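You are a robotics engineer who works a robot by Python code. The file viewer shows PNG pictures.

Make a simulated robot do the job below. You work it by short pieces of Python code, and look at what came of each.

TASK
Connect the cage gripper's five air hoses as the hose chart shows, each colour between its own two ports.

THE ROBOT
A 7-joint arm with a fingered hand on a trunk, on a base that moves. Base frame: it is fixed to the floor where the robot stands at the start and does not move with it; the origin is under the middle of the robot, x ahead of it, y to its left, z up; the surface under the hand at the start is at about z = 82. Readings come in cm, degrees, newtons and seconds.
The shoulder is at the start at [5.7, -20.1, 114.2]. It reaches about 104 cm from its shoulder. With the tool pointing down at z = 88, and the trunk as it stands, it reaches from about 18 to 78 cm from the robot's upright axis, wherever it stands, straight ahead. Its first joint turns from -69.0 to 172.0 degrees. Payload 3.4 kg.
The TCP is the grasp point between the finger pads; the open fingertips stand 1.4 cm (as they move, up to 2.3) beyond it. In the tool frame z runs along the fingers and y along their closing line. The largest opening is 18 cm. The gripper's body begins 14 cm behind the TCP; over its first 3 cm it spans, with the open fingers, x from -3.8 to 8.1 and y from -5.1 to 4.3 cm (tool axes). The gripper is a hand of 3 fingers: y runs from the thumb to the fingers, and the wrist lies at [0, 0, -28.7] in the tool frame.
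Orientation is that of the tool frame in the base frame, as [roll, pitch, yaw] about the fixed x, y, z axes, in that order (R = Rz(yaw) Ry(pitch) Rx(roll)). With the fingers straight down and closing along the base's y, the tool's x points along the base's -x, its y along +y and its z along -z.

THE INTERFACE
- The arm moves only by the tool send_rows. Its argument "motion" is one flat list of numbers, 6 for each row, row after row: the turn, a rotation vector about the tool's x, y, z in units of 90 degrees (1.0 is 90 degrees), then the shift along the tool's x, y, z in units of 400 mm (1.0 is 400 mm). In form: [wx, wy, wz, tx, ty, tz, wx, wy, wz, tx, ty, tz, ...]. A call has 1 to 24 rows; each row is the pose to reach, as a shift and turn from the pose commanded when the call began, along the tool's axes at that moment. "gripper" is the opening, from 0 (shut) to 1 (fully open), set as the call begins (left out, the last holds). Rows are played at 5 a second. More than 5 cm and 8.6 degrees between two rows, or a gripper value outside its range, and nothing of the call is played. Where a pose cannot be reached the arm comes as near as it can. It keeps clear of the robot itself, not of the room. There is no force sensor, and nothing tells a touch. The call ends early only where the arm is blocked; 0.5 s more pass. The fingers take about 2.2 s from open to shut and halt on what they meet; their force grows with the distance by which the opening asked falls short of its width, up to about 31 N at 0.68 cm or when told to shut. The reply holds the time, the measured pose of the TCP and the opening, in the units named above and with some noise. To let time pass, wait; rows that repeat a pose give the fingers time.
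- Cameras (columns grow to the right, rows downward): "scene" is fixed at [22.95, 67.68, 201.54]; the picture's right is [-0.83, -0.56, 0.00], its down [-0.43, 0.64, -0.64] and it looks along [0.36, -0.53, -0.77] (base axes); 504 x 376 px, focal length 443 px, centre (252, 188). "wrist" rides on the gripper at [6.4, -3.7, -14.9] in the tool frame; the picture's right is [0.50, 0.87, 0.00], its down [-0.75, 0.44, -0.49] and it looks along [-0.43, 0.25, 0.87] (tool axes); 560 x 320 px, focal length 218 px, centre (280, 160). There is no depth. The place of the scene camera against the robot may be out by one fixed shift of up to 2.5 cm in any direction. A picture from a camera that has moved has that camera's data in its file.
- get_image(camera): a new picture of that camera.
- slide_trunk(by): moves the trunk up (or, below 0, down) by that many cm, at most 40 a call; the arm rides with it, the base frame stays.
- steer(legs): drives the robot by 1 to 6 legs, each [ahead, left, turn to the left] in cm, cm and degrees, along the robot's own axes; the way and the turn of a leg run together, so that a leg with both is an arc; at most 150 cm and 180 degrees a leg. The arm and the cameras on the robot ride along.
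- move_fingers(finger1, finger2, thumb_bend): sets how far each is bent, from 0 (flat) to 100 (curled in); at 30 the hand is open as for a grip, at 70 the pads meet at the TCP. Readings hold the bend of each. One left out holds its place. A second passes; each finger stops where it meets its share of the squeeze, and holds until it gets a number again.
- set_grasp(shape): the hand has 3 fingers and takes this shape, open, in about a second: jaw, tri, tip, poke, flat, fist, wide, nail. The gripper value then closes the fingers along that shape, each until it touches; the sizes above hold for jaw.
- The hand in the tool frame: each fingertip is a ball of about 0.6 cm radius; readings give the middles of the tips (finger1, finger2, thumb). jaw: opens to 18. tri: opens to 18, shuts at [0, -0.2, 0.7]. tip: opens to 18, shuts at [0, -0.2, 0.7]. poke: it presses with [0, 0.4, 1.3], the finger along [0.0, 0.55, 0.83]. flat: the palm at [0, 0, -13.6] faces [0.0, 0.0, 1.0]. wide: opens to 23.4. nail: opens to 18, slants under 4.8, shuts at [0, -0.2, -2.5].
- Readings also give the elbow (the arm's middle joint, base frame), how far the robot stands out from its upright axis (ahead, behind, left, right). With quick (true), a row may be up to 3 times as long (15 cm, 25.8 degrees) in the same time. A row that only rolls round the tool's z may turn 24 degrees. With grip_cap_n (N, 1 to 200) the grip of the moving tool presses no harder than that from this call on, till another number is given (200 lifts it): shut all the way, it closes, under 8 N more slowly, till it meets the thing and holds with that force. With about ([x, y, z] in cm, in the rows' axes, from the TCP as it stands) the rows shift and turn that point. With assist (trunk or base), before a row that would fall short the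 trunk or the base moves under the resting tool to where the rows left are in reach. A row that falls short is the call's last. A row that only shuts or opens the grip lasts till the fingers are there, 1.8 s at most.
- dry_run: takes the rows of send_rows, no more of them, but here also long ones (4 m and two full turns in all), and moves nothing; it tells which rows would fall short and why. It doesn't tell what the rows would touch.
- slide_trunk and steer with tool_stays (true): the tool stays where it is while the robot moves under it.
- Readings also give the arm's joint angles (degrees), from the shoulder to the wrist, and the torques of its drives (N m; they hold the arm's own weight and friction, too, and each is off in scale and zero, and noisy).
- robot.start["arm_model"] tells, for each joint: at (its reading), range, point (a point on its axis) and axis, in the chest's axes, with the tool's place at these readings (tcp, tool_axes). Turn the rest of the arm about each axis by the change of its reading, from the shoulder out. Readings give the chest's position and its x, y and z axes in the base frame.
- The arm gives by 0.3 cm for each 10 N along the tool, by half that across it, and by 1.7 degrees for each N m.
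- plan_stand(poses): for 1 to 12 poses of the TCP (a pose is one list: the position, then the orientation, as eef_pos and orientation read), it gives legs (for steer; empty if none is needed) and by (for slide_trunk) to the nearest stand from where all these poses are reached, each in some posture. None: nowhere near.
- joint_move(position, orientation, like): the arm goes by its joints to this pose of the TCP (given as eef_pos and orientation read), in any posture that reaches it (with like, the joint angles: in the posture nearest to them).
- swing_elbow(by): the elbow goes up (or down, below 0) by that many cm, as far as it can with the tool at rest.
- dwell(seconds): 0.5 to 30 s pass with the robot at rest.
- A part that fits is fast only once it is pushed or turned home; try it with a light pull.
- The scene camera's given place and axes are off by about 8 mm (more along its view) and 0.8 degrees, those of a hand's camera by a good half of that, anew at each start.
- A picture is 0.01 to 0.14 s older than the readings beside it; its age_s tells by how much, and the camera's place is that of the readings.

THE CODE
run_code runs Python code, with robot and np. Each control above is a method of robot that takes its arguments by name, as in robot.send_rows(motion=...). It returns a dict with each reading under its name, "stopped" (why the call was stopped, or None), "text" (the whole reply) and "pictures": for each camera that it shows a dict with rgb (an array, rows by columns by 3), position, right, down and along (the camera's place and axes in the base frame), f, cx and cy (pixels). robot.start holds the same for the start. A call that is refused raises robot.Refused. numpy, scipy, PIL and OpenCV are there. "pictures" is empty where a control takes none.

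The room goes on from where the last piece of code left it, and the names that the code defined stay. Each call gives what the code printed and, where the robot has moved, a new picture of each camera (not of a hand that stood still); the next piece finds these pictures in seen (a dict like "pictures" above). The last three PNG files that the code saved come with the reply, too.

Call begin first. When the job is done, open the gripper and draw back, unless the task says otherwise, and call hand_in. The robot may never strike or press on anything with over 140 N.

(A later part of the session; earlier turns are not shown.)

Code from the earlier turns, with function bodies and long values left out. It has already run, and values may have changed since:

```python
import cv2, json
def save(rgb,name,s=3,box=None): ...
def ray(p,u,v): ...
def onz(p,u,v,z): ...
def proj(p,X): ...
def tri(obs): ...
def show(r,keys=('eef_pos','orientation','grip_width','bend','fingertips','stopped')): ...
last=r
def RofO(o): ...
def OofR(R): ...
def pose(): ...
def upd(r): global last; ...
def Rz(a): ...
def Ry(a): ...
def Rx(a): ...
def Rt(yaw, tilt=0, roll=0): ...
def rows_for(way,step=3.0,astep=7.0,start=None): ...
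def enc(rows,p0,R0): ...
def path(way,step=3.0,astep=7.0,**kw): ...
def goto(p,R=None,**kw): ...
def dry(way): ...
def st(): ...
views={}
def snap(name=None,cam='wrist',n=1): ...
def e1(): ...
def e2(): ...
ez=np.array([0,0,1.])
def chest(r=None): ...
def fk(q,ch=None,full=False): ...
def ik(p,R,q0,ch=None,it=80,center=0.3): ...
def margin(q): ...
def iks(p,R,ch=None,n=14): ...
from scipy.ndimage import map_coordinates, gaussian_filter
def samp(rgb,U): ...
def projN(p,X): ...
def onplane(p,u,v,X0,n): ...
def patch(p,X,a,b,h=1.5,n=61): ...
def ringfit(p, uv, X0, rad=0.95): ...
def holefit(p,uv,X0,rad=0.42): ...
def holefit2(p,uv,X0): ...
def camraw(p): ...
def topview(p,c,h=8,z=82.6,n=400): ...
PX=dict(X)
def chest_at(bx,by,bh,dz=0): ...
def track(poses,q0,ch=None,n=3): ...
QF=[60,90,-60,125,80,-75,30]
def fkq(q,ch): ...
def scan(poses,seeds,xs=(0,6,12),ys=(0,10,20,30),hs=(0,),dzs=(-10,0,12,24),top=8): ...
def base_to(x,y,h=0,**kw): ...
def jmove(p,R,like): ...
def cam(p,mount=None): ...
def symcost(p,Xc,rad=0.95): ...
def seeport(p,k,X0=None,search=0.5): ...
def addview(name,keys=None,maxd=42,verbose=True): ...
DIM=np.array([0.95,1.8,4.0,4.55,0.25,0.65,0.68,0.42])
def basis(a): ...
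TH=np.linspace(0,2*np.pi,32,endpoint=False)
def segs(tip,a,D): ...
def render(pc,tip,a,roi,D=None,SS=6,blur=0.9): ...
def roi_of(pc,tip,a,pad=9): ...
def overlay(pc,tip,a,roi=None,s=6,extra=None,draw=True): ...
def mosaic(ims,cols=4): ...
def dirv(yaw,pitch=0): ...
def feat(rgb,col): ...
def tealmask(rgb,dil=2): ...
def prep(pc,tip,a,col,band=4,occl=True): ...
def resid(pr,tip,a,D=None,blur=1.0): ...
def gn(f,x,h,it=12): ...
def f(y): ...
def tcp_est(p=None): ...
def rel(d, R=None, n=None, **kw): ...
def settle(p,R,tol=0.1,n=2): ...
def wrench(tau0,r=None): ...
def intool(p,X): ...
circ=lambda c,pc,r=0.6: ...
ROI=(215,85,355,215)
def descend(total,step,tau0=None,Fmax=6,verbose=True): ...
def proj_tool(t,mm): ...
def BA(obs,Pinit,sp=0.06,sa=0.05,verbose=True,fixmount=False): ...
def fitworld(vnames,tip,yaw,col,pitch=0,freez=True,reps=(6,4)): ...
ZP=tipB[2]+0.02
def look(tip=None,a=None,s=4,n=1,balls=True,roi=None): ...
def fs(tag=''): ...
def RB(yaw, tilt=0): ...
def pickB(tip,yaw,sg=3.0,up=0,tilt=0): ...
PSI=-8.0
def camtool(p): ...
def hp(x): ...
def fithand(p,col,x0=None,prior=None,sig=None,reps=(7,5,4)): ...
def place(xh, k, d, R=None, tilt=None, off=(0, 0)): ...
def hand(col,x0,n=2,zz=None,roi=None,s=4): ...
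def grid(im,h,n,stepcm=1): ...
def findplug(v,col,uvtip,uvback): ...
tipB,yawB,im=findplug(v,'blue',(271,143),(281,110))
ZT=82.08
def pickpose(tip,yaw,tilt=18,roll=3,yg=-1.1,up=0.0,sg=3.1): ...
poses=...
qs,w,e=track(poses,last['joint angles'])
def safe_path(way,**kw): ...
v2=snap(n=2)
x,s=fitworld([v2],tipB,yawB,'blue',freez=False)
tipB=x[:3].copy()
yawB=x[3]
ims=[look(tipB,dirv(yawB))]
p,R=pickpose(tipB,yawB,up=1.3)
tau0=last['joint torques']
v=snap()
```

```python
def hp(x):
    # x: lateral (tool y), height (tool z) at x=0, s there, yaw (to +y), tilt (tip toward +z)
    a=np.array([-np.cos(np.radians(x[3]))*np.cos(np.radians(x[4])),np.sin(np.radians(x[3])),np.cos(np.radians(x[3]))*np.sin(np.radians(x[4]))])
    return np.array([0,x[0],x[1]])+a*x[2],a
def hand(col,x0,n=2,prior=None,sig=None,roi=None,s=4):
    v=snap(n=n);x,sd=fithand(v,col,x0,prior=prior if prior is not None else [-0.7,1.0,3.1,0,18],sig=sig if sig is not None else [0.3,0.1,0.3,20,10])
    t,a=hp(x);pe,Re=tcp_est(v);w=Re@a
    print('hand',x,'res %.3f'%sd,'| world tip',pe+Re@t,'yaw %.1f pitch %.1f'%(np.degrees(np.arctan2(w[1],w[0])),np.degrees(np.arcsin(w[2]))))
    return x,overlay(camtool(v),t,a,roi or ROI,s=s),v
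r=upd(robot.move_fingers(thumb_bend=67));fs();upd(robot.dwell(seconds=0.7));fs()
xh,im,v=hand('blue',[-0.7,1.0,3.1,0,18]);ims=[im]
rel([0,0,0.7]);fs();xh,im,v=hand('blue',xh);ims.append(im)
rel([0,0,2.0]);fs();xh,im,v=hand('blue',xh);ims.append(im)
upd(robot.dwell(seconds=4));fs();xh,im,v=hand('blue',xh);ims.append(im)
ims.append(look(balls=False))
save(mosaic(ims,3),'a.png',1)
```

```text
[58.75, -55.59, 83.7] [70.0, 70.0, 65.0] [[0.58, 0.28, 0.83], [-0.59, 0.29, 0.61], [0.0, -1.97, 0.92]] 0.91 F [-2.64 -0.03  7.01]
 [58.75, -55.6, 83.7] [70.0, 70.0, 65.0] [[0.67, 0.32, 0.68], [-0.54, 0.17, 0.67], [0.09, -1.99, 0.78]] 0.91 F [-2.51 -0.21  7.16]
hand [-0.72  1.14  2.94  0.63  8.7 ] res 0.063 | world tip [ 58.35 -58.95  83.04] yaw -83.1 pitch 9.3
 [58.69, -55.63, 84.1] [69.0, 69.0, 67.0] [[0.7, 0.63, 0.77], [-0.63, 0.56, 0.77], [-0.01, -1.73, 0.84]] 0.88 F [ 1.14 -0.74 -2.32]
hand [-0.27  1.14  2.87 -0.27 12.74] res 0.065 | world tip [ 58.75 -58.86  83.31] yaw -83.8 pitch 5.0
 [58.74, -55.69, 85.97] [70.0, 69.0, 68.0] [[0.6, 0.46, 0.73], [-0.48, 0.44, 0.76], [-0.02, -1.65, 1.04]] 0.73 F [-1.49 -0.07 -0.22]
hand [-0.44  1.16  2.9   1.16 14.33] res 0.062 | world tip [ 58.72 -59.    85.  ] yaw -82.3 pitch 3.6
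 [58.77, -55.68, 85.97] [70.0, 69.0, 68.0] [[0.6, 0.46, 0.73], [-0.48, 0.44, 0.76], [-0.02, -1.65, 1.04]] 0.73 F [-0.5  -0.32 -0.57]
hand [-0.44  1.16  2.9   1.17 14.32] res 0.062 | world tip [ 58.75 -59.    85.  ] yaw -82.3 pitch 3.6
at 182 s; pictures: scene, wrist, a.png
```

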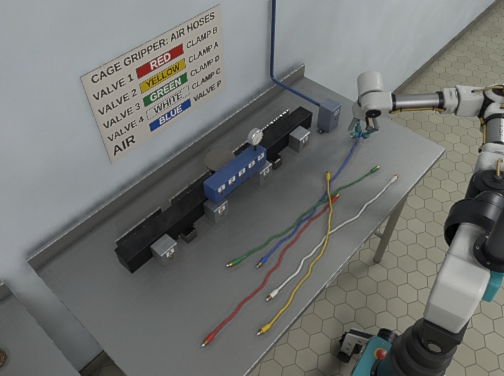

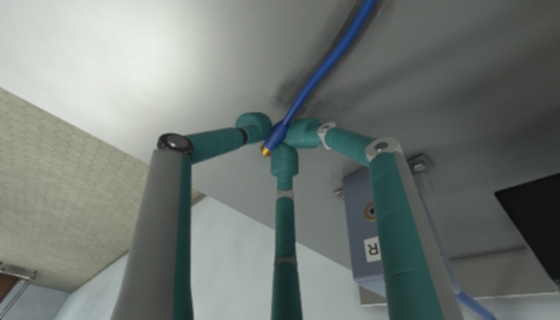

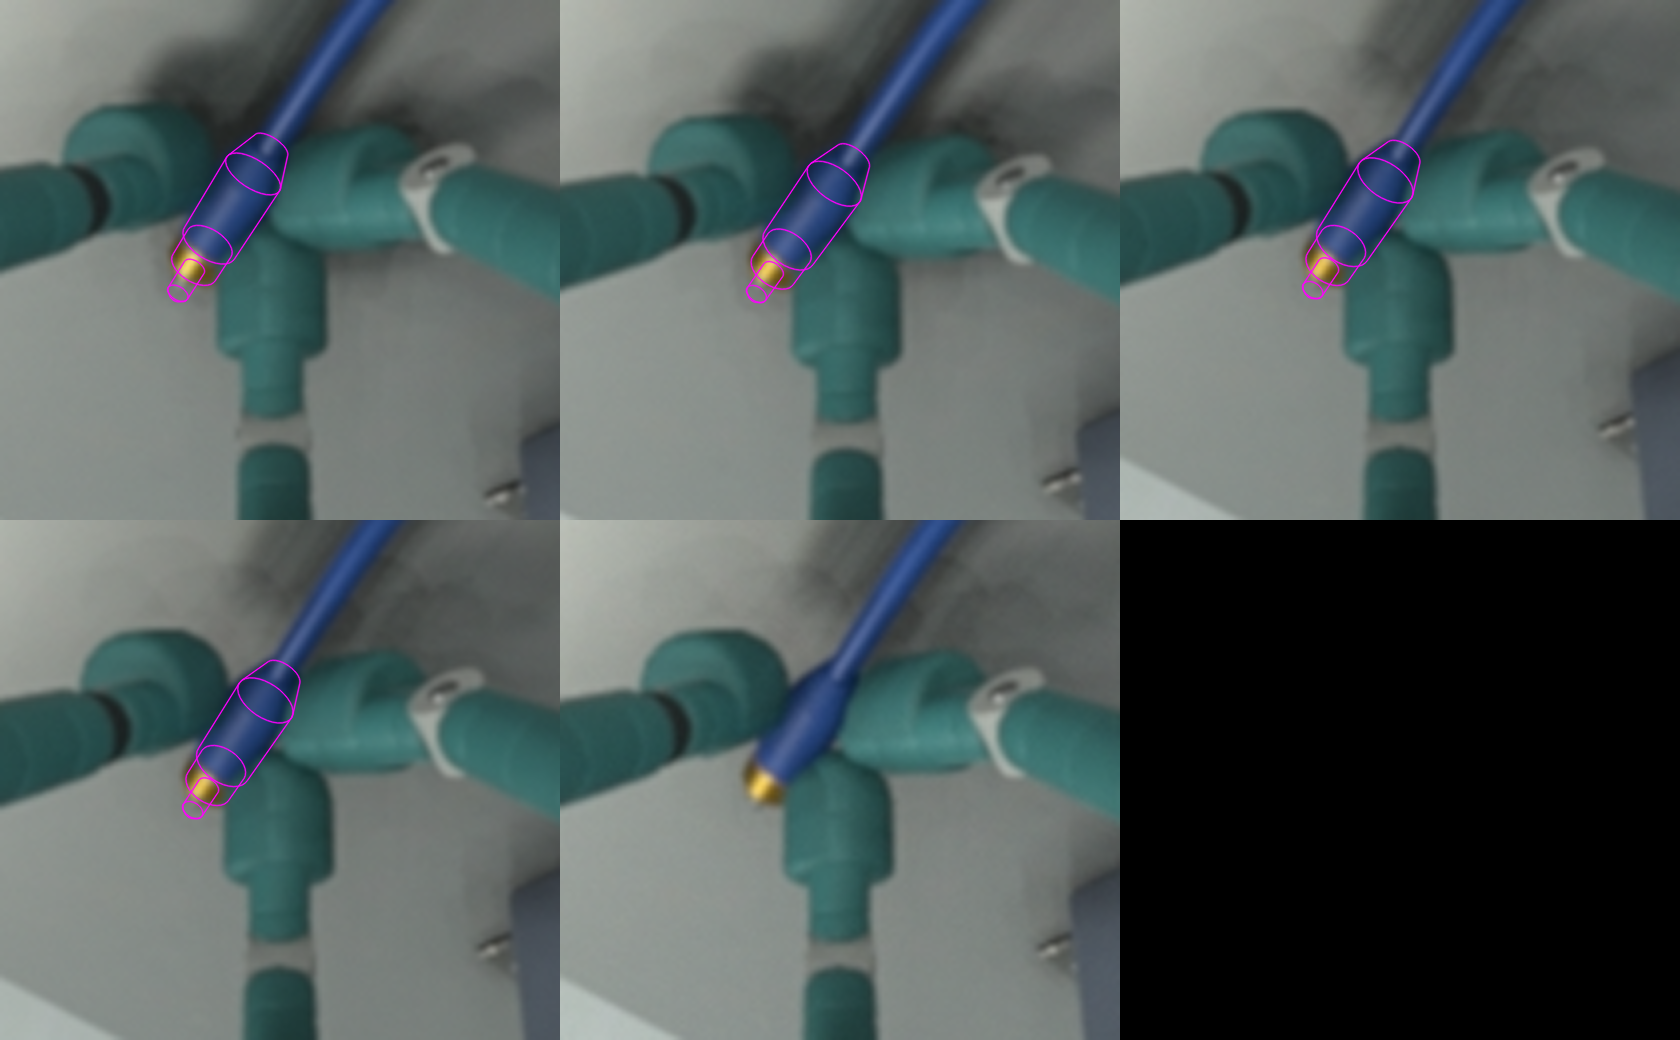

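```python
def place(xh,k,d,R,off=(0,0)):
    t,a=hp(xh)
    return PX[k]-e1()*d+off[0]*e2()+off[1]*ez-R@t,R
p,R=place(xh,'AIR',3,Rt(PSI,20,0));p0,R0=pose()
ims=[]
safe_path([((p0+p)/2+[-1,0,0.5],Rt(-45,19,0))],step=1,astep=4);fs();xh,im,v=hand('blue',xh);ims.append(look(balls=False,s=5))
safe_path([(p,R)],step=1,astep=4);fs();xh,im,v=hand('blue',xh,s=5);ims.append(look(balls=False,s=5));ims.append(im)
print(seeport(v,'AIR'))
save(mosaic(ims,3),'a.png',1)
```

```text
[59.78, -54.94, 87.67] [70.0, 69.0, 68.0] [[0.6, 0.46, 0.73], [-0.59, 0.37, 0.79], [-0.02, -1.65, 1.04]] 0.73 F [-0.86 -0.11  1.22]
hand [-0.49  0.99  2.79 -2.54 13.78] res 0.045 | world tip [ 61.43 -57.59  87.01] yaw -47.5 pitch 5.4
 [62.61, -54.28, 88.28] [70.0, 69.0, 68.0] [[0.52, 0.49, 0.72], [-0.63, 0.36, 0.86], [-0.02, -1.65, 1.04]] 0.79 F [-1.52  0.73  1.87]
hand [-0.49  1.04  2.76 -5.71  8.33] res 0.052 | world tip [ 65.56 -55.4   87.85] yaw -13.8 pitch 11.5
{'uv': array([250.02, 174.59]), 'X': array([ 68.88, -55.44,  87.45]), 'cost': np.float64(0.0861902955509951), 'teal': np.float64(0.0), 'dark': np.float64(0.37874239980938335), 'dist': np.float64(22.188882866282498), 'off': array([ 0.06, -0.01])}
at 187 s; pictures: scene, wrist
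```

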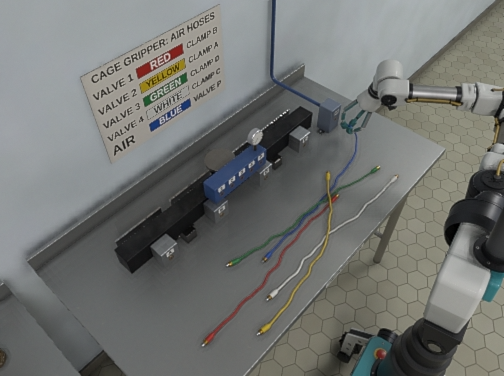

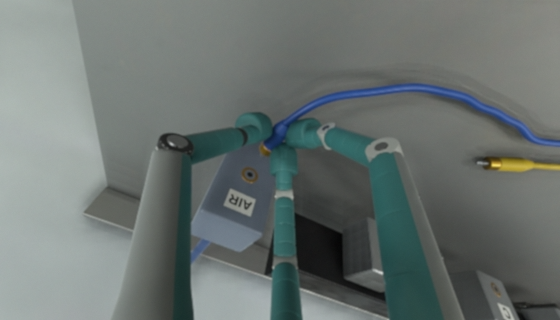

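```python
v=snap('i1',n=4)
ROI2=(232,105,312,195)
save(mosaic([overlay(camtool(v),*hp(xh),ROI2,s=10,draw=False),overlay(camtool(v),*hp(xh),ROI2,s=10)]),'b.png',1)
sc=snap(cam='scene',n=4);save(sc['rgb'],'c.png',10,(320,100,380,150))
```

```text
at 187 s; pictures: b.png, c.png
```

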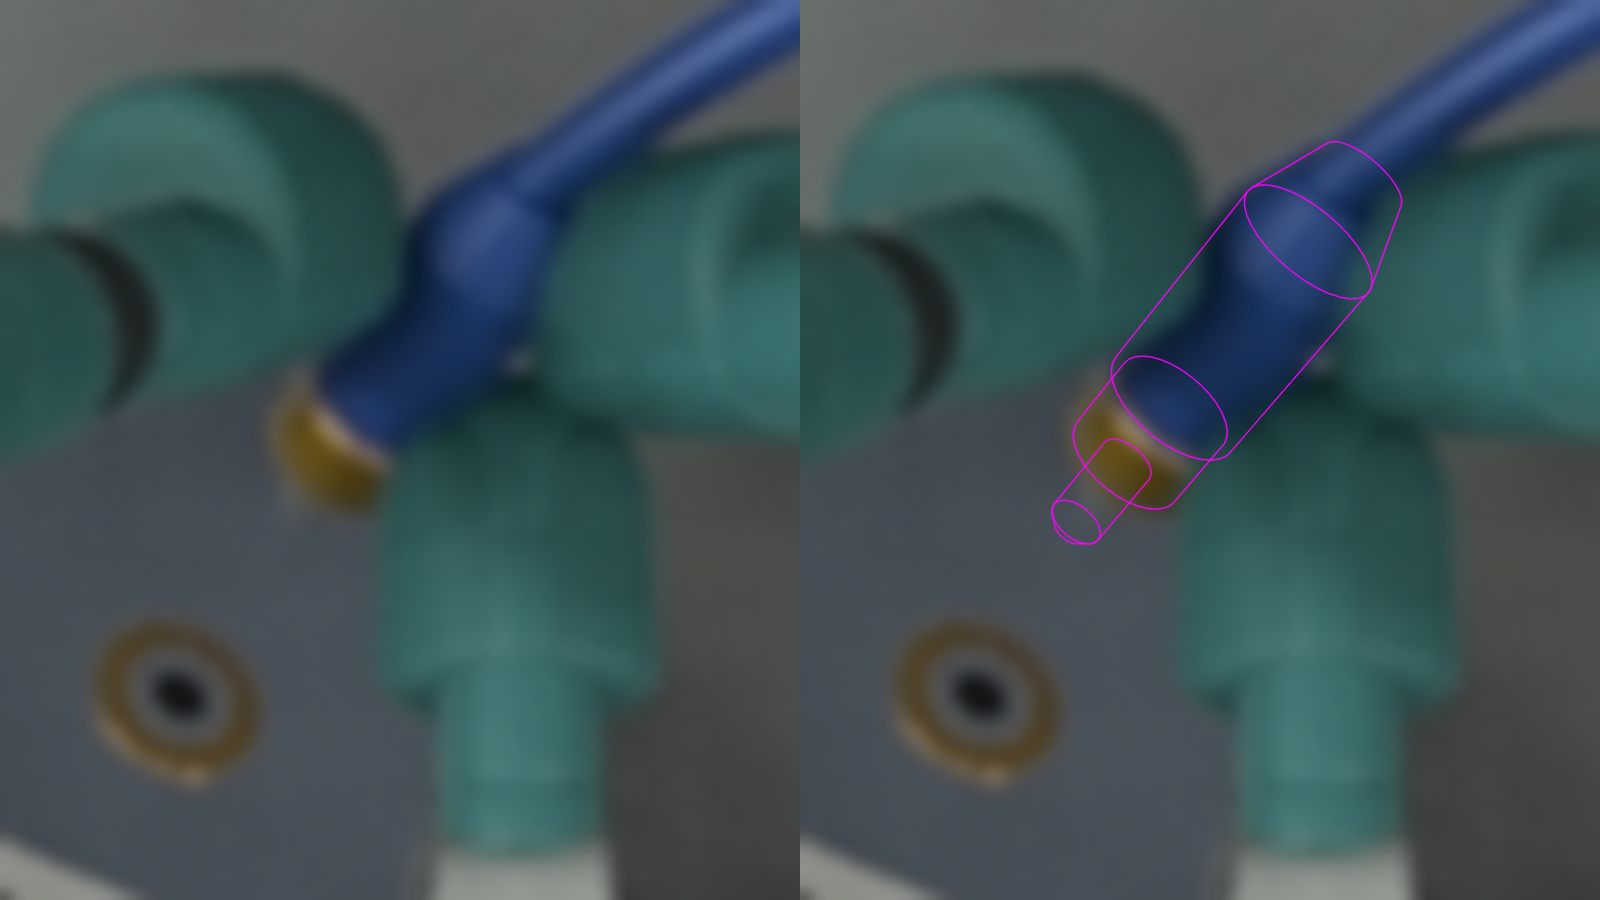

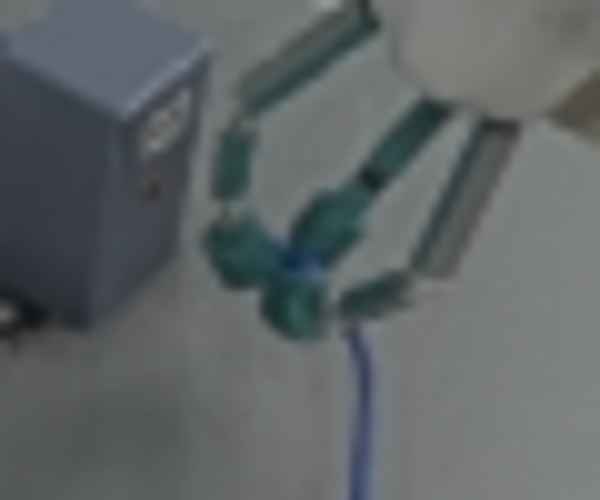

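```python
def feat(rgb,col):
    rgb=rgb.astype(float);s=rgb.sum(-1,keepdims=True)+30
    f=np.stack([rgb[...,0]-rgb[...,1],(rgb[...,0]+rgb[...,1])/2-rgb[...,2]],-1)/s*3
    if col=='white': return np.concatenate([f,np.log(s)*0.6],-1)
    return f
def tealmask(rgb,dil=1):
    rgb=rgb.astype(float);gr=rgb[...,1]-rgb[...,0];br=rgb[...,2]-rgb[...,0];s=rgb.sum(-1)+30
    t=(gr/s>0.06)&(br>0.55*gr)&(br<1.45*gr)
    t=cv2.morphologyEx(t.astype(np.uint8),cv2.MORPH_OPEN,np.ones((3,3),np.uint8))
    return cv2.dilate(t,cv2.getStructuringElement(cv2.MORPH_ELLIPSE,(2*dil+1,2*dil+1)))>0
HOSE=[0.0];VIEWDIR=[None]
def segs(tip,a,D):
    u,v=basis(a);c=np.cos(TH)[:,None]*u+np.sin(TH)[:,None]*v
    L=[(0,0,D[4]*0.6,0.12,D[4]),(0,0.12,D[4],D[0],D[4]),(1,D[0],D[5],D[1],D[5]),(2,D[1],D[6],D[2],D[6]),(2,D[2],D[6],D[3],D[7])]
    out=[(k,np.vstack([tip-a*s0+r0*c,tip-a*s1+r1*c])) for k,s0,r0,s1,r1 in L]
    b=a
    if VIEWDIR[0] is not None:
        n=np.cross(a,VIEWDIR[0]);n/=np.linalg.norm(n);b=a+n*np.tan(np.radians(HOSE[0]))
    out.append((2,np.vstack([tip-a*D[3]+0.29*c,tip-a*D[3]-b*1.6+0.29*c])))
    return out
def prep(pc,tip,a,col,band=4,occl=True):
    roi=roi_of(pc,tip,a);x0,y0,x1,y1=roi
    rgb=pc['rgb'][y0:y1,x0:x1]
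    A=render(pc,tip,a,roi).sum(-1)>0.5
    M=cv2.dilate(A.astype(np.uint8),cv2.getStructuringElement(cv2.MORPH_ELLIPSE,(2*band+1,2*band+1)))>0
    yy,xx=np.mgrid[y0:y1,x0:x1]+0.5
    ua,ub=projN(pc,np.array([tip-a*(DIM[3]+1.0),tip-a*(DIM[3]+2.0)]));d=ub-ua
    M&=((xx-ua[0])*d[0]+(yy-ua[1])*d[1])<0
    if occl: M&=~tealmask(rgb)
    return pc,roi,M,feat(rgb,col)[M]
# refit the dimensions on table views
vs2=['d1','air1','air2','d3','e1','e3','e5','e6','hov','low']
x0=np.r_[56.35,-37.09,82.68,-94.4,-1]
prs=[prep(cam(views[n]),x0[:3],dirv(*x0[3:5]),'blue',band=4) for n in vs2]
def f(y):
    D=DIM.copy();D[[1,2,3,5,6,7]]=y[5:11]
    return np.concatenate([resid(p,y[:3]+np.r_[y[11+2*i:13+2*i],0],dirv(*y[3:5]),D) for i,p in enumerate(prs)]+[y[11:]*5])
y,r=gn(f,np.r_[x0,DIM[[1,2,3,5,6,7]],np.zeros(2*len(vs2))],[.04,.04,.04,1,1]+[.04]*(6+2*len(vs2)));print(y[:11],r.std())
DIM[[1,2,3,5,6,7]]=y[5:11]
def fithand(p,col,x0,prior,sig,reps=(7,5,4)):
    pc=camtool(p);x=np.r_[x0[:5],x0[5] if len(x0)>5 else 0.]
    prior=np.r_[prior[:5],0];sig=np.r_[sig[:5],30]
    VIEWDIR[0]=np.array([0,0,1.])-pc['position'];VIEWDIR[0]/=np.linalg.norm(VIEWDIR[0])
    def f(x):
        HOSE[0]=x[5];return np.r_[resid(pr,*hp(x)),(x-prior)/sig*0.3]
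    for b in reps:
        HOSE[0]=x[5];pr=prep(pc,*hp(x),col,band=b)
        x,r=gn(f,x,[.03,.03,.04,0.7,0.7,2])
    HOSE[0]=0;VIEWDIR[0]=None
    return x,np.sqrt((r[:-6]**2).mean())
v=views['i1'];ims=[]
for zz in (0.9,1.3,1.7):
    x,s=fithand(v,'blue',[-0.6,zz,2.9,-3,22],[-0.6,zz,3,0,20],[1,0.005,1,30,30]);print(zz,x,s,hp(x)[0]);ims.append(overlay(camtool(v),*hp(x),ROI2,s=7))
save(mosaic(ims),'a.png',1)
```

```text
[ 56.37 -37.11  82.66 -94.88   0.5    1.7    3.66   4.53   0.62   0.66   0.38] 0.056177844229311415
0.9 [-0.49  0.9   2.71 -3.23 15.65 -7.44] 0.06911856539910669 [-2.6  -0.64  1.63]
1.3 [-0.41  1.3   2.91 -3.08 14.33 -9.7 ] 0.0678567790097813 [-2.82 -0.57  2.02]
1.7 [ -0.32   1.7    3.1   -3.67  10.95 -11.55] 0.06715447019981047 [-3.04 -0.52  2.29]
at 187 s; pictures: a.png
```

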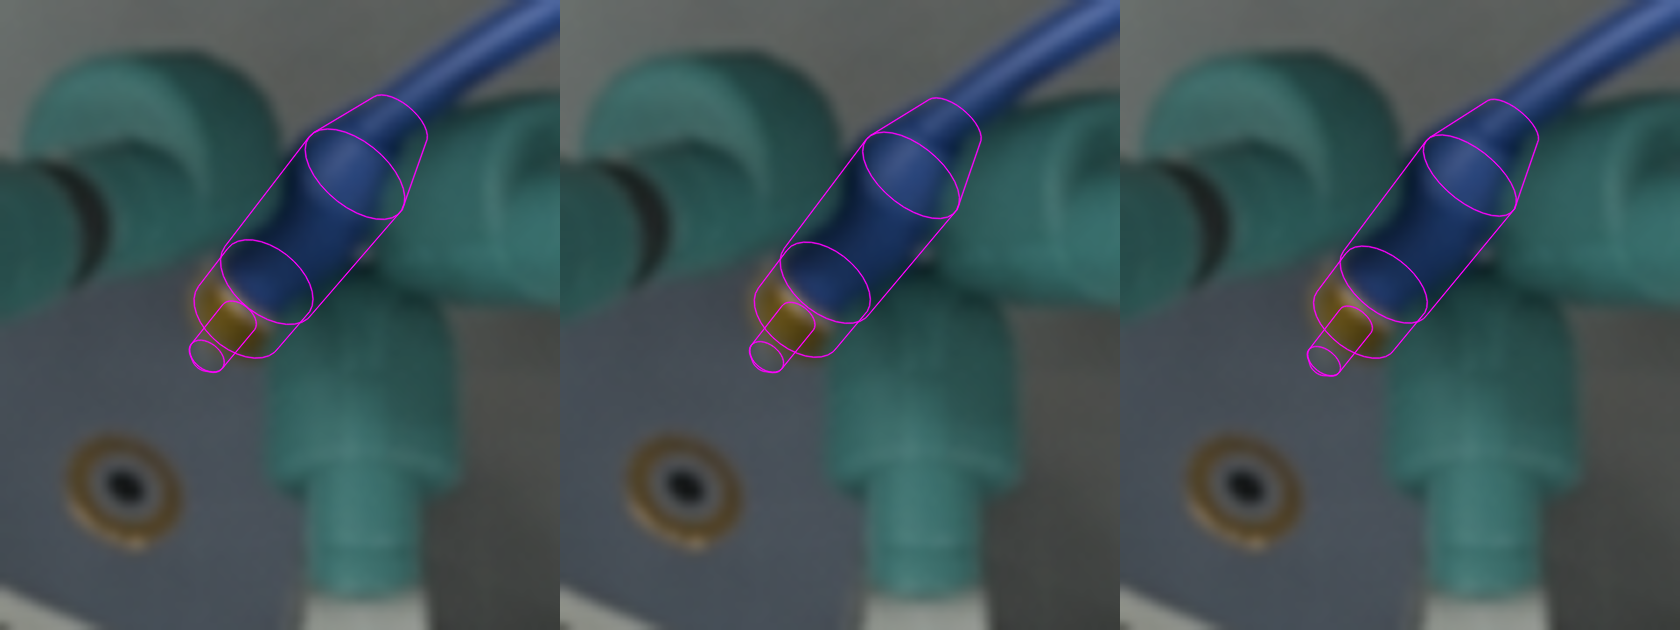

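```python
def hand(col,x0,n=2,zz=None,s=4,roi=None,v=None,quiet=False):
    v=v or snap(n=n);zz=zz or ZZ
    x,sd=fithand(v,col,x0,[-0.5,zz,3.0,0,16],[0.5,0.01,0.5,20,12])
    t,a=hp(x);pe,Re=tcp_est(v);w=Re@a
    if not quiet: print('hand',x,'res %.3f'%sd,'| world tip',pe+Re@t,'yaw %.1f pitch %.1f'%(np.degrees(np.arctan2(w[1],w[0])),np.degrees(np.arcsin(w[2]))))
    return x,overlay(camtool(v),t,a,roi or ROI2,s=s),v
def E(): return np.array([e1(),e2(),ez])
def tip_rel(v,xh,k,useport=True):
    # tip relative to the port in port axes (along, left, up), from one wrist picture
    pc=cam(v);ct=camtool(v)
    Rc=np.array([pc['right'],pc['down'],pc['along']]);Rk=np.array([ct['right'],ct['down'],ct['along']])
    t,a=hp(xh);T=pc['position']+Rc.T@Rk@(t-ct['position']);w=Rc.T@Rk@a
    Xp=PX[k];ok=False
    if useport:
        s=seeport(v,k,search=0.3)
        if s and s['cost']<0.4 and s['dark']<0.7: Xp=s['X'];ok=True
    return E()@(T-Xp),E()@w,ok
ZZ=1.2
xh,im,v=hand('blue',[-0.45,1.2,2.9,-3,15])
R=Rt(PSI+2,18,0)
p,R=place(xh,'AIR',1.6,R);goto(p,R,step=0.8)
ims=[]
for i in range(3):
    xh,im,v=hand('blue',xh,s=6);d,w,ok=tip_rel(v,xh,'AIR');print(d,w,ok)
    if np.abs(d[1:]).max()<0.05: break
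    rel(E().T@np.array([-1.6-d[0],-d[1],-d[2]]))
ims.append(im)
save(mosaic(ims),'a.png',1)
```

```text
hand [-0.43  1.2   2.86 -3.4  13.92 -9.07] res 0.069 | world tip [ 65.77 -55.26  87.45] yaw -11.4 pitch 6.0
hand [-0.43  1.2   2.87 -3.13 13.84 -8.88] res 0.069 | world tip [ 67.44 -55.18  87.61] yaw -9.2 pitch 4.2
[-1.47  0.19  0.02] [ 1.   -0.02  0.07] True
hand [-0.43  1.2   2.87 -3.13 13.85 -8.91] res 0.070 | world tip [ 67.23 -55.44  87.42] yaw -9.2 pitch 4.1
[-1.65 -0.13  0.06] [ 1.   -0.02  0.07] True
hand [-0.43  1.2   2.87 -3.13 13.85 -8.92] res 0.068 | world tip [ 67.25 -55.43  87.4 ] yaw -9.3 pitch 4.2
[-1.55 -0.08 -0.11] [ 1.   -0.02  0.07] True
at 190 s; pictures: scene, wrist, a.png
```

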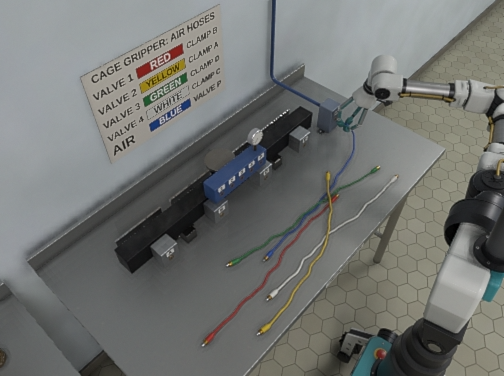

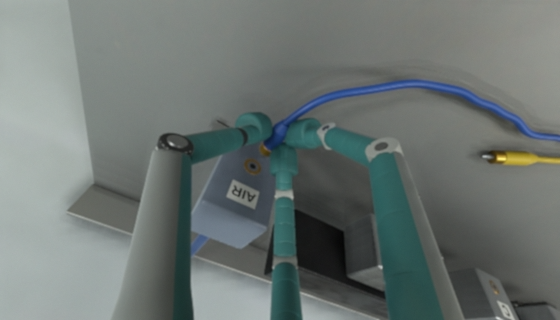

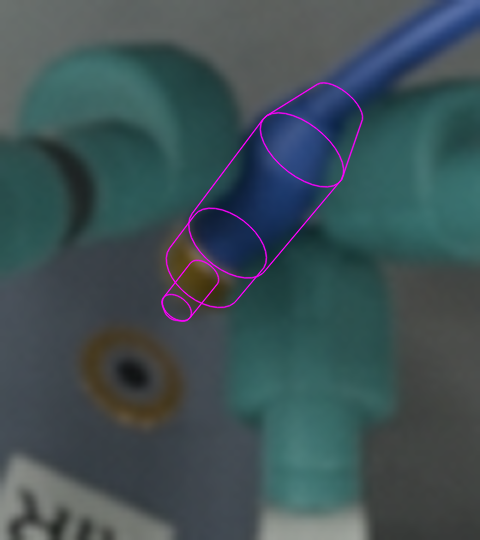

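```python
FACE={'AIR':(2.4,-1.5,4.9),**{k:(2.6,-1.3,4.1) for k in 'ABCD'},**{k:(2.0,-1.3,3.7) for k in '1234P'}}
def occmask(v,xh):
    M=tealmask(v['rgb'],dil=3)
    ct=camtool(v);A=render(ct,*hp(xh),(200,90,360,220)).sum(-1)>0.3
    M[90:220,200:360]|=cv2.dilate(A.astype(np.uint8),np.ones((5,5),np.uint8))>0
    # grey finger links
    M[135:,:192]=True;M[185:,270:302]=True;M[135:,365:]=True
    return M.astype(np.float32)
def mk_ref(v,k,xh):
    pc=cam(v);s=seeport(v,k,search=0.3);assert s['cost']<0.45,s
    hw,lo,hi=FACE[k];A,B=np.meshgrid(np.arange(-hw,hw,.06),np.arange(lo,hi,.06));A=A.ravel();B=B.ravel()
    U=projN(pc,s['X']+A[:,None]*e2()+B[:,None]*ez)
    ok=map_coordinates(occmask(v,xh),[U[:,1]-.5,U[:,0]-.5],order=1)<0.01
    return dict(k=k,A=A[ok],B=B[ok],c=samp(v['rgb'],U[ok]))
def trackface(v,ref,xh):
    pc=cam(v);X0=PX[ref['k']];P=X0+ref['A'][:,None]*e2()+ref['B'][:,None]*ez;M=occmask(v,xh)
    d=np.zeros(2)
    for rep in range(2):
        U=projN(pc,P+d[0]*e2()+d[1]*ez);ok=map_coordinates(M,[U[:,1]-.5,U[:,0]-.5],order=1)<0.01
        def f(d):
            c=samp(v['rgb'],projN(pc,P[ok]+d[0]*e2()+d[1]*ez));r=ref['c'][ok]
            c=c-c.mean(0);r=r-r.mean(0);return (c/c.std()-r/r.std()).ravel()
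        if rep==0:
            d=np.array(min(((f((a,b)).std(),a,b) for a in (-.3,-.15,0,.15,.3) for b in (-.3,-.15,0,.15,.3)))[1:])
        d,r=gn(f,d,[.03,.03])
    return X0+d[0]*e2()+d[1]*ez,r.std()
def tip_rel(v,xh,ref):
    pc=cam(v);ct=camtool(v)
    Rc=np.array([pc['right'],pc['down'],pc['along']]);Rk=np.array([ct['right'],ct['down'],ct['along']])
    t,a=hp(xh);T=pc['position']+Rc.T@Rk@(t-ct['position']);w=Rc.T@Rk@a
    Xp,q=trackface(v,ref,xh)
    return E()@(T-Xp),E()@w,q
ref=mk_ref(v,'AIR',xh)
def probe(col,xh,ref,s=5,n=2):
    xh,im,v=hand(col,xh,s=s,n=n,quiet=True);d,w,q=tip_rel(v,xh,ref)
    F=E()@wrench(tau0)
    print('tip',d,'ang %.0f %.0f'%(np.degrees(np.arcsin(w[1])),np.degrees(np.arcsin(w[2]))),'q %.2f'%q,'F',F.round(1),'hand',xh[[0,2,3,4]],'w',last['grip_width'])
    return xh,d,F,im,v
rel(0.3*e1());tau0=last['joint torques']
ims=[];log=[]
for i in range(12):
    xh,d,F,im,v=probe('blue',xh,ref);ims.append(im);log.append(v)
    if F[0]<-4 or d[0]>0.5: break
    rel(E().T@np.array([0.25 if d[0]<-0.6 else 0.15,-0.6*d[1],-0.6*d[2]]))
save(mosaic(ims[-8:]),'a.png',1)
```

```text
tip [-1.4   0.04  0.1 ] ang -1 5 q 0.19 F [0. 0. 0.] hand [-0.42  2.86 -2.75 13.09] w 0.79
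tip [-1.03  0.14 -0.08] ang 0 3 q 0.27 F [ 0.3 -0.2  1. ] hand [-0.43  2.87 -1.77 14.71] w 0.79
tip [-0.84  0.08 -0.01] ang -1 5 q 0.32 F [ 0.3  0.1 -0.6] hand [-0.43  2.86 -2.5  13.43] w 0.79
tip [-0.68 -0.09  0.  ] ang -0 4 q 0.35 F [ 0.2  0.  -0.4] hand [-0.43  2.87 -2.23 14.05] w 0.79
tip [-0.36  0.   -0.1 ] ang 0 4 q 0.40 F [-0.2  0.1  0.6] hand [-0.43  2.88 -1.51 14.19] w 0.77
tip [-0.4  -0.01  0.1 ] ang 0 6 q 0.39 F [-0.4  0.1 -0.3] hand [-0.43  2.87 -1.79 12.24] w 0.77
tip [-0.04 -0.01  0.07] ang -0 7 q 0.41 F [ 0.3 -0.4 -1. ] hand [-0.44  2.87 -2.01 11.51] w 0.76
tip [-0.01 -0.    0.29] ang -0 11 q 0.41 F [-1.2 -0.1  0.7] hand [-0.45  2.87 -1.95  6.89] w 0.78
tip [0.14 0.06 0.22] ang 1 13 q 0.41 F [-2.1 -0.6  0.1] hand [-0.44  2.8  -0.88  4.83] w 0.82
tip [0.11 0.04 0.2 ] ang 5 15 q 0.42 F [-2.7 -0.4  0.1] hand [-0.65  2.75  3.62  2.77] w 0.73
tip [-0.27 -0.13  0.72] ang -5 31 q 0.36 F [-2.9  0.2  0.2] hand [ -0.2    2.64  -6.72 -13.02] w 0.76
tip [ 0.28  0.05 -0.  ] ang 3 21 q 0.41 F [-1.8 -0.   1.5] hand [-0.48  2.76  0.85 -3.01] w 0.0
at 202 s; pictures: scene, wrist, a.png
```

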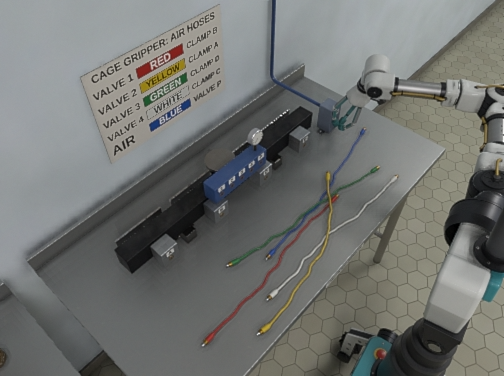

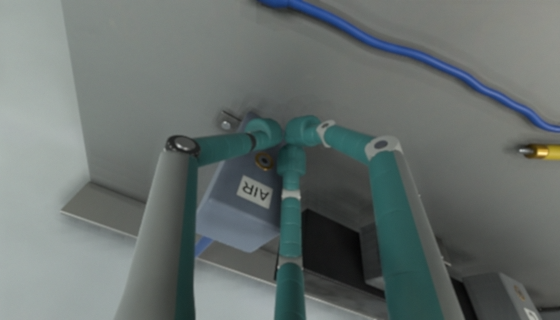

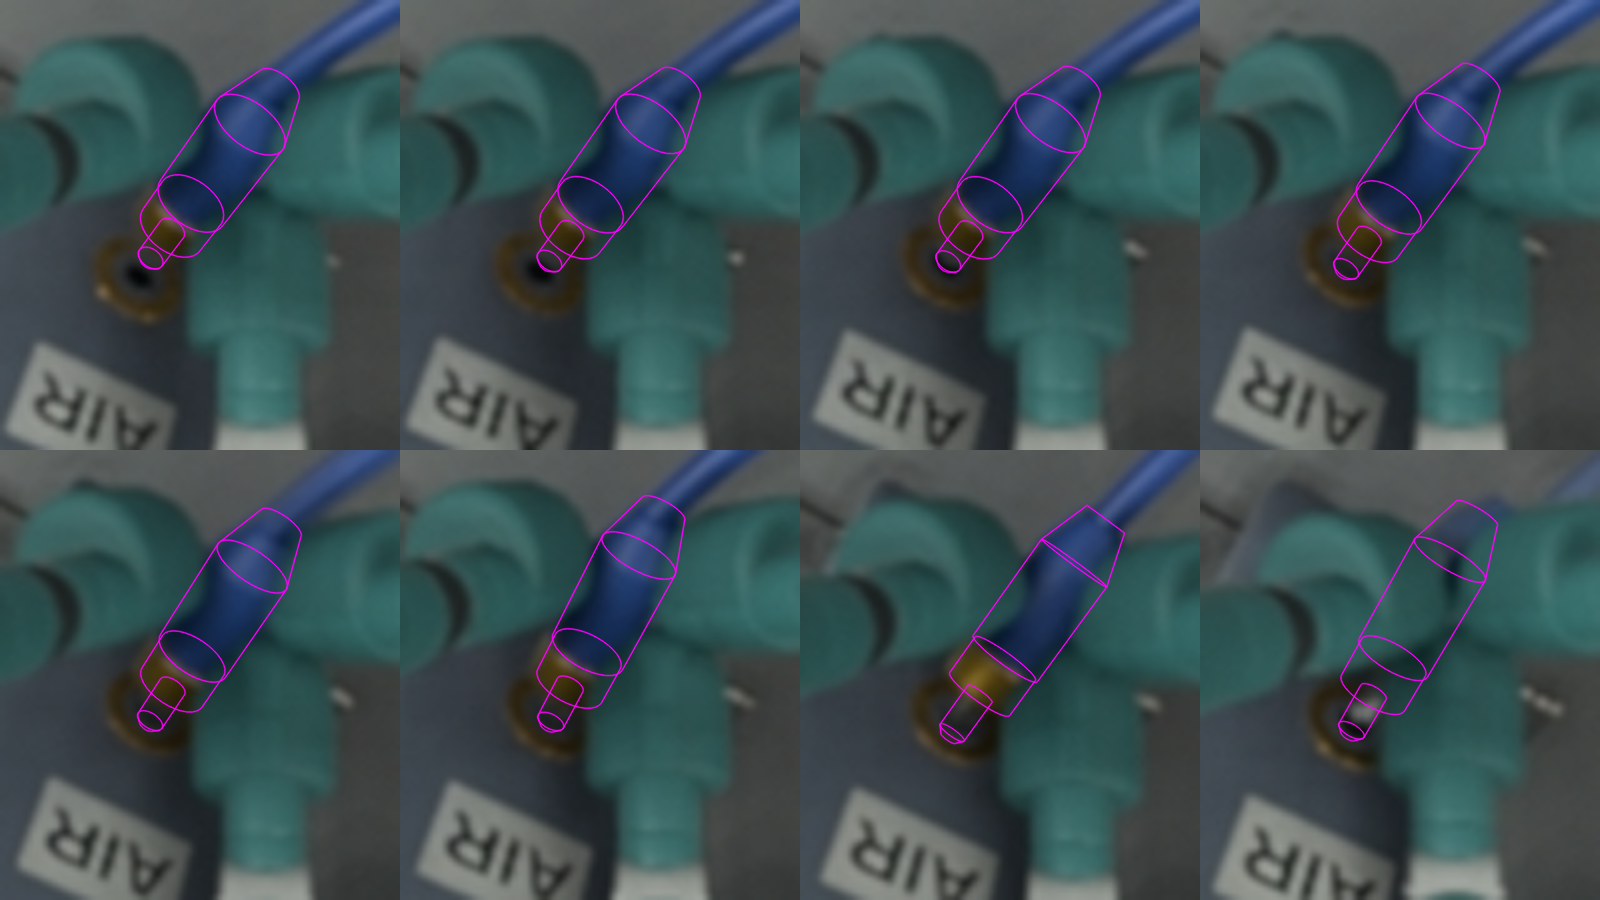

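```python
rel(-5*e1()+[0,0,3],step=1.5)
r=upd(robot.move_fingers(finger1=60,finger2=60,thumb_bend=55))
def crop(v,roi,s=10,gain=1.0):
    x0,y0,x1,y1=roi
    return cv2.resize(np.clip(v['rgb'][y0:y1,x0:x1]*gain,0,255).astype(np.uint8),None,fx=s,fy=s,interpolation=cv2.INTER_CUBIC)
save(mosaic([crop(v,(242,135,284,180),10,2.2) for v in log],4),'a.png',1)
print([np.round(E()@(tcp_est(v)[0]-PX['AIR']),2) for v in log])
print([v['tips'] for v in log[5:]])
```

```text
[array([-4.59,  0.52,  0.98]), array([-4.3 ,  0.47,  0.96]), array([-4.09,  0.49,  0.93]), array([-3.97,  0.31,  1.03]), array([-3.62,  0.31,  0.88]), array([-3.54,  0.36,  0.95]), array([-3.29,  0.38,  0.87]), array([-3.2 ,  0.4 ,  0.87]), array([-2.98,  0.43,  0.77]), array([-2.92,  0.35,  0.63]), array([-2.86,  0.32,  0.37]), array([-2.64,  0.38,  0.05])]
[[[0.52, 0.49, 0.72], [-0.63, 0.36, 0.86], [-0.02, -1.65, 1.04]], [[0.52, 0.49, 0.72], [-0.63, 0.36, 0.86], [-0.02, -1.65, 1.04]], [[0.52, 0.49, 0.72], [-0.61, 0.34, 0.85], [-0.02, -1.65, 1.04]], [[0.66, 0.63, 0.93], [-0.55, 0.52, 0.84], [-0.01, -1.61, 0.99]], [[0.73, 0.23, 0.69], [-0.25, 0.36, 0.71], [-0.01, -1.79, 1.02]], [[0.61, 0.7, 0.81], [-0.54, 0.67, 0.81], [-0.04, -1.45, 1.03]], [[0.79, -0.07, 0.72], [-0.25, -0.04, 0.56], [-0.05, -1.0, 0.84]]]
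at 205 s; pictures: scene, wrist, a.png
```

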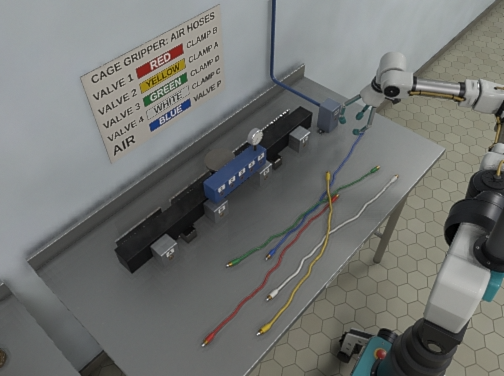

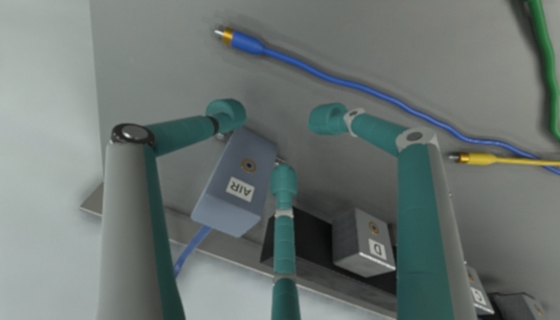

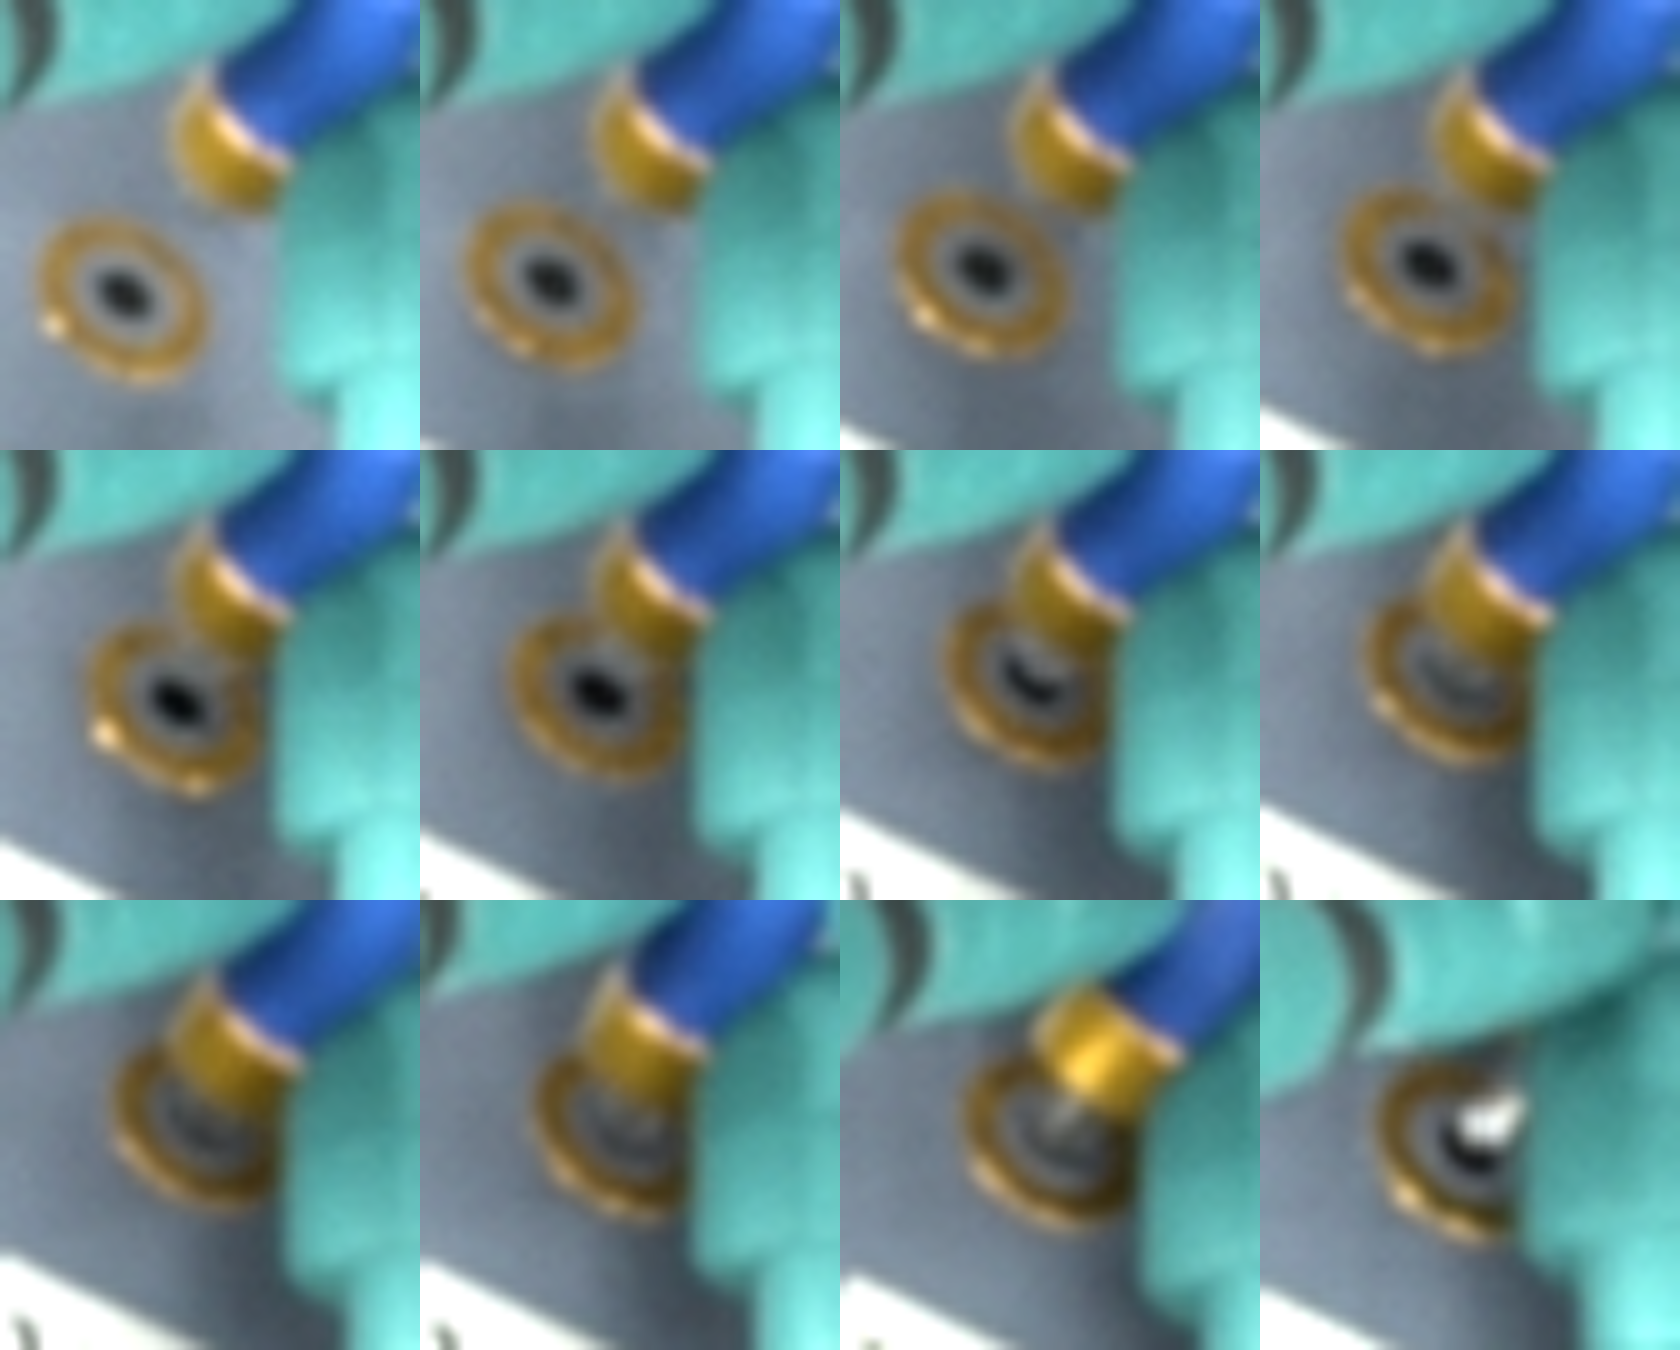

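```python
v=views['i1'];ct=camtool(v)
save(mosaic([crop(v,(300,105,420,185),8),crop(v,(145,105,265,185),8)],2),'a.png',1)
n1=np.array([0.5,-0.866,0])
for nm,uv,offs in [('f1 knuckle',(383,146),(0.6,0.8)),('f1 distal',(326,129.5),(0.45,0.6))]:
    for o in offs:
        X_=onplane(ct,*uv,n1*o,n1);print(nm,o,'r',X_@[0.866,0.5,0],'z',X_[2])
for nm,uv,offs in [('th knuckle',(173,141),(0.6,0.8))]:
    for o in offs:
        X_=onplane(ct,*uv,np.array([o,0,0]),np.array([1.,0,0]));print(nm,o,X_)
```

```text
f1 knuckle 0.6 r 5.385314563362756 z -6.882582235216942
f1 knuckle 0.8 r 5.323308035128207 z -7.177051795791979
f1 distal 0.45 r 3.533668953486645 z -2.233447285016675
f1 distal 0.6 r 3.5348312113128806 z -2.5655043554573496
th knuckle 0.6 [ 0.6  -5.86 -6.84]
th knuckle 0.8 [ 0.8  -5.78 -7.14]
at 205 s; pictures: a.png
```

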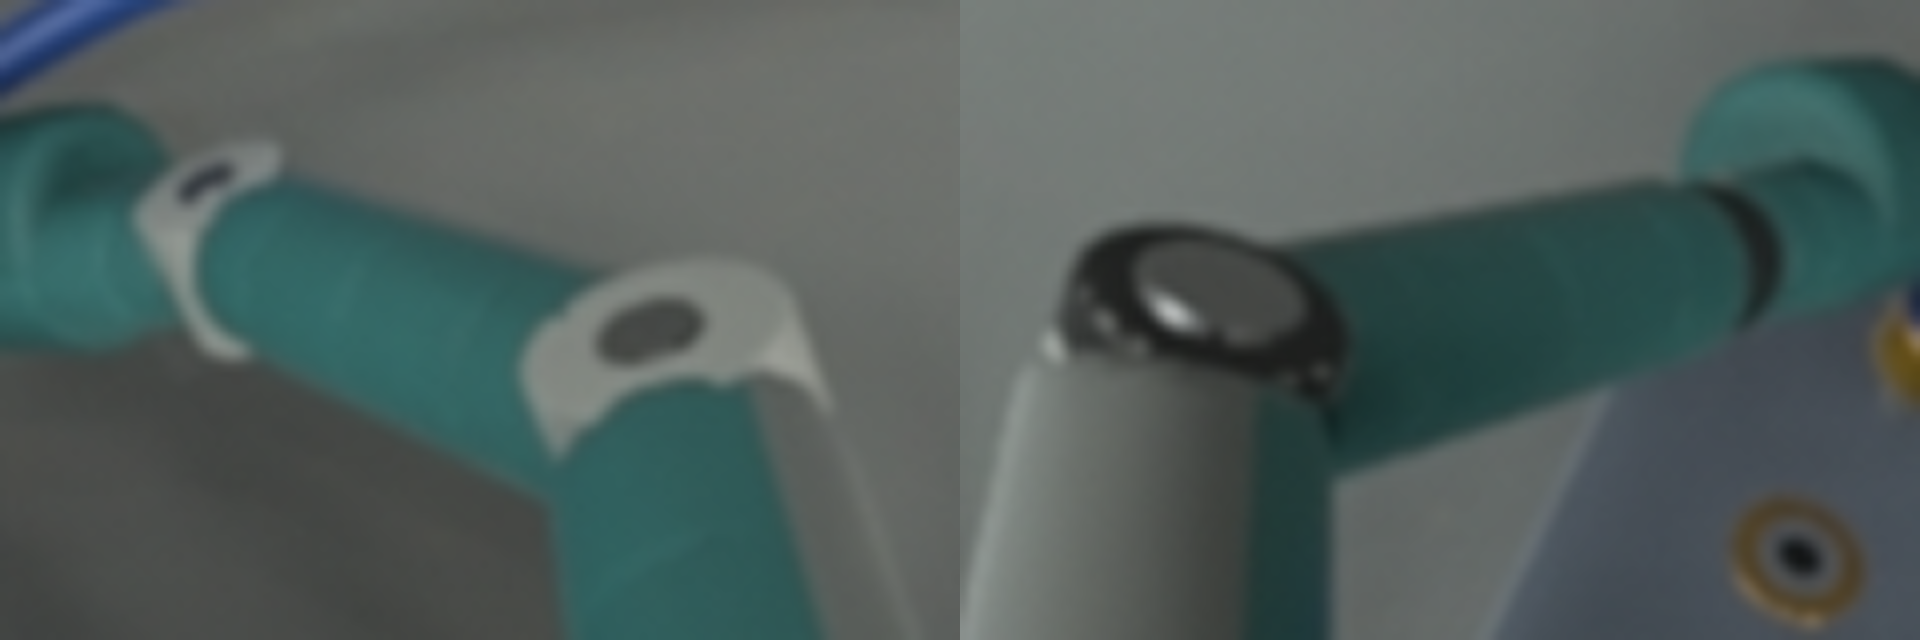

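```python
v=snap(n=2);tipB,yawB,im=findplug(v,'blue',(213,31),(264,50))
def pickpose(tip,yaw,tilt=15,roll=4,yg=-1.08,up=0.0,sg=3.5):
    R=Rt(yaw,tilt,roll);G=np.array(tip)-dirv(yaw)*sg
    p=G-R@np.array([0,yg,0.85])
    low=min((p+R@np.array(t))[2] for t in ([0.62,0.3,0.74],[0,-2.6,0.72]))-0.6
    p[2]+=ZT-low+up
    return p,R
r=upd(robot.move_fingers(finger1=70,finger2=70,thumb_bend=60))
p,R=pickpose(tipB,yawB,up=2.0)
safe_path([(p+[0,0,6],R),(p,R)],step=2);print(settle(p,R));st()
v2=snap(n=2);x,s=fitworld([v2],tipB,yawB,'blue',freez=False);print(x,s)
tipB=x[:3].copy();yawB=x[3]
ims=[look(tipB,dirv(yawB))]
p,R=pickpose(tipB,yawB,up=1.2);print(settle(p,R,tol=0.08))
rel([0,0,-0.6]);tau0=last['joint torques']
descend(1.0,0.1,tau0,Fmax=3.0)
v=snap();print(tcp_est(v)[0],p[2]-1.2,'plug in tool',intool(v,tipB-dirv(yawB)*3.5))
xh,im,v=hand('blue',[-1.08,0.9,3.5,0,15],zz=0.9,s=6)
ims.append(im);save(mosaic(ims),'a.png',1.2)
```

```text
plug [ 59.08 -62.88  82.7  -84.83  -0.11] res 0.047
[ 0.04 -0.05  0.  ]
pos [59.85, -59.07, 85.62] ori [175.7, 15.0, 94.3] w 1.84 q [82.3, 83.4, -81.6, 108.2, 71.0, -87.0, 20.9] base [8.24, 0.97, -0.1] trunk [-26.8, 27.4]
[ 59.16 -63.04  82.69 -85.17   0.76] 0.05971579377855008
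[-0.01  0.05 -0.07]
[59.87, -59.24, 84.08] F [-1.62  0.52  1.46] tips [0. 0. 0.]
[59.92, -59.16, 84.01] F [-0.06 -0.19  0.3 ] tips [0. 0. 0.]
[60.06, -59.2, 83.67] F [-1.71  0.95  1.51] tips [0. 0. 0.]
[60.0, -59.27, 83.8] F [-0.42  1.04  0.9 ] tips [0. 0. 0.]
[59.98, -59.27, 83.76] F [-1.62  0.6   1.87] tips [0.   0.   0.12]
[60.04, -59.22, 83.77] F [-0.83  0.19  4.92] tips [0.17 0.   0.12]
[ 59.95 -59.24  83.69] 83.55513930499163 plug in tool [ 0.02 -1.17  0.94]
hand [-1.07  0.9   3.42 -0.67 12.76  1.04] res 0.068 | world tip [ 59.21 -62.96  82.88] yaw -85.9 pitch 2.2
at 216 s; pictures: scene, wrist, a.png
```

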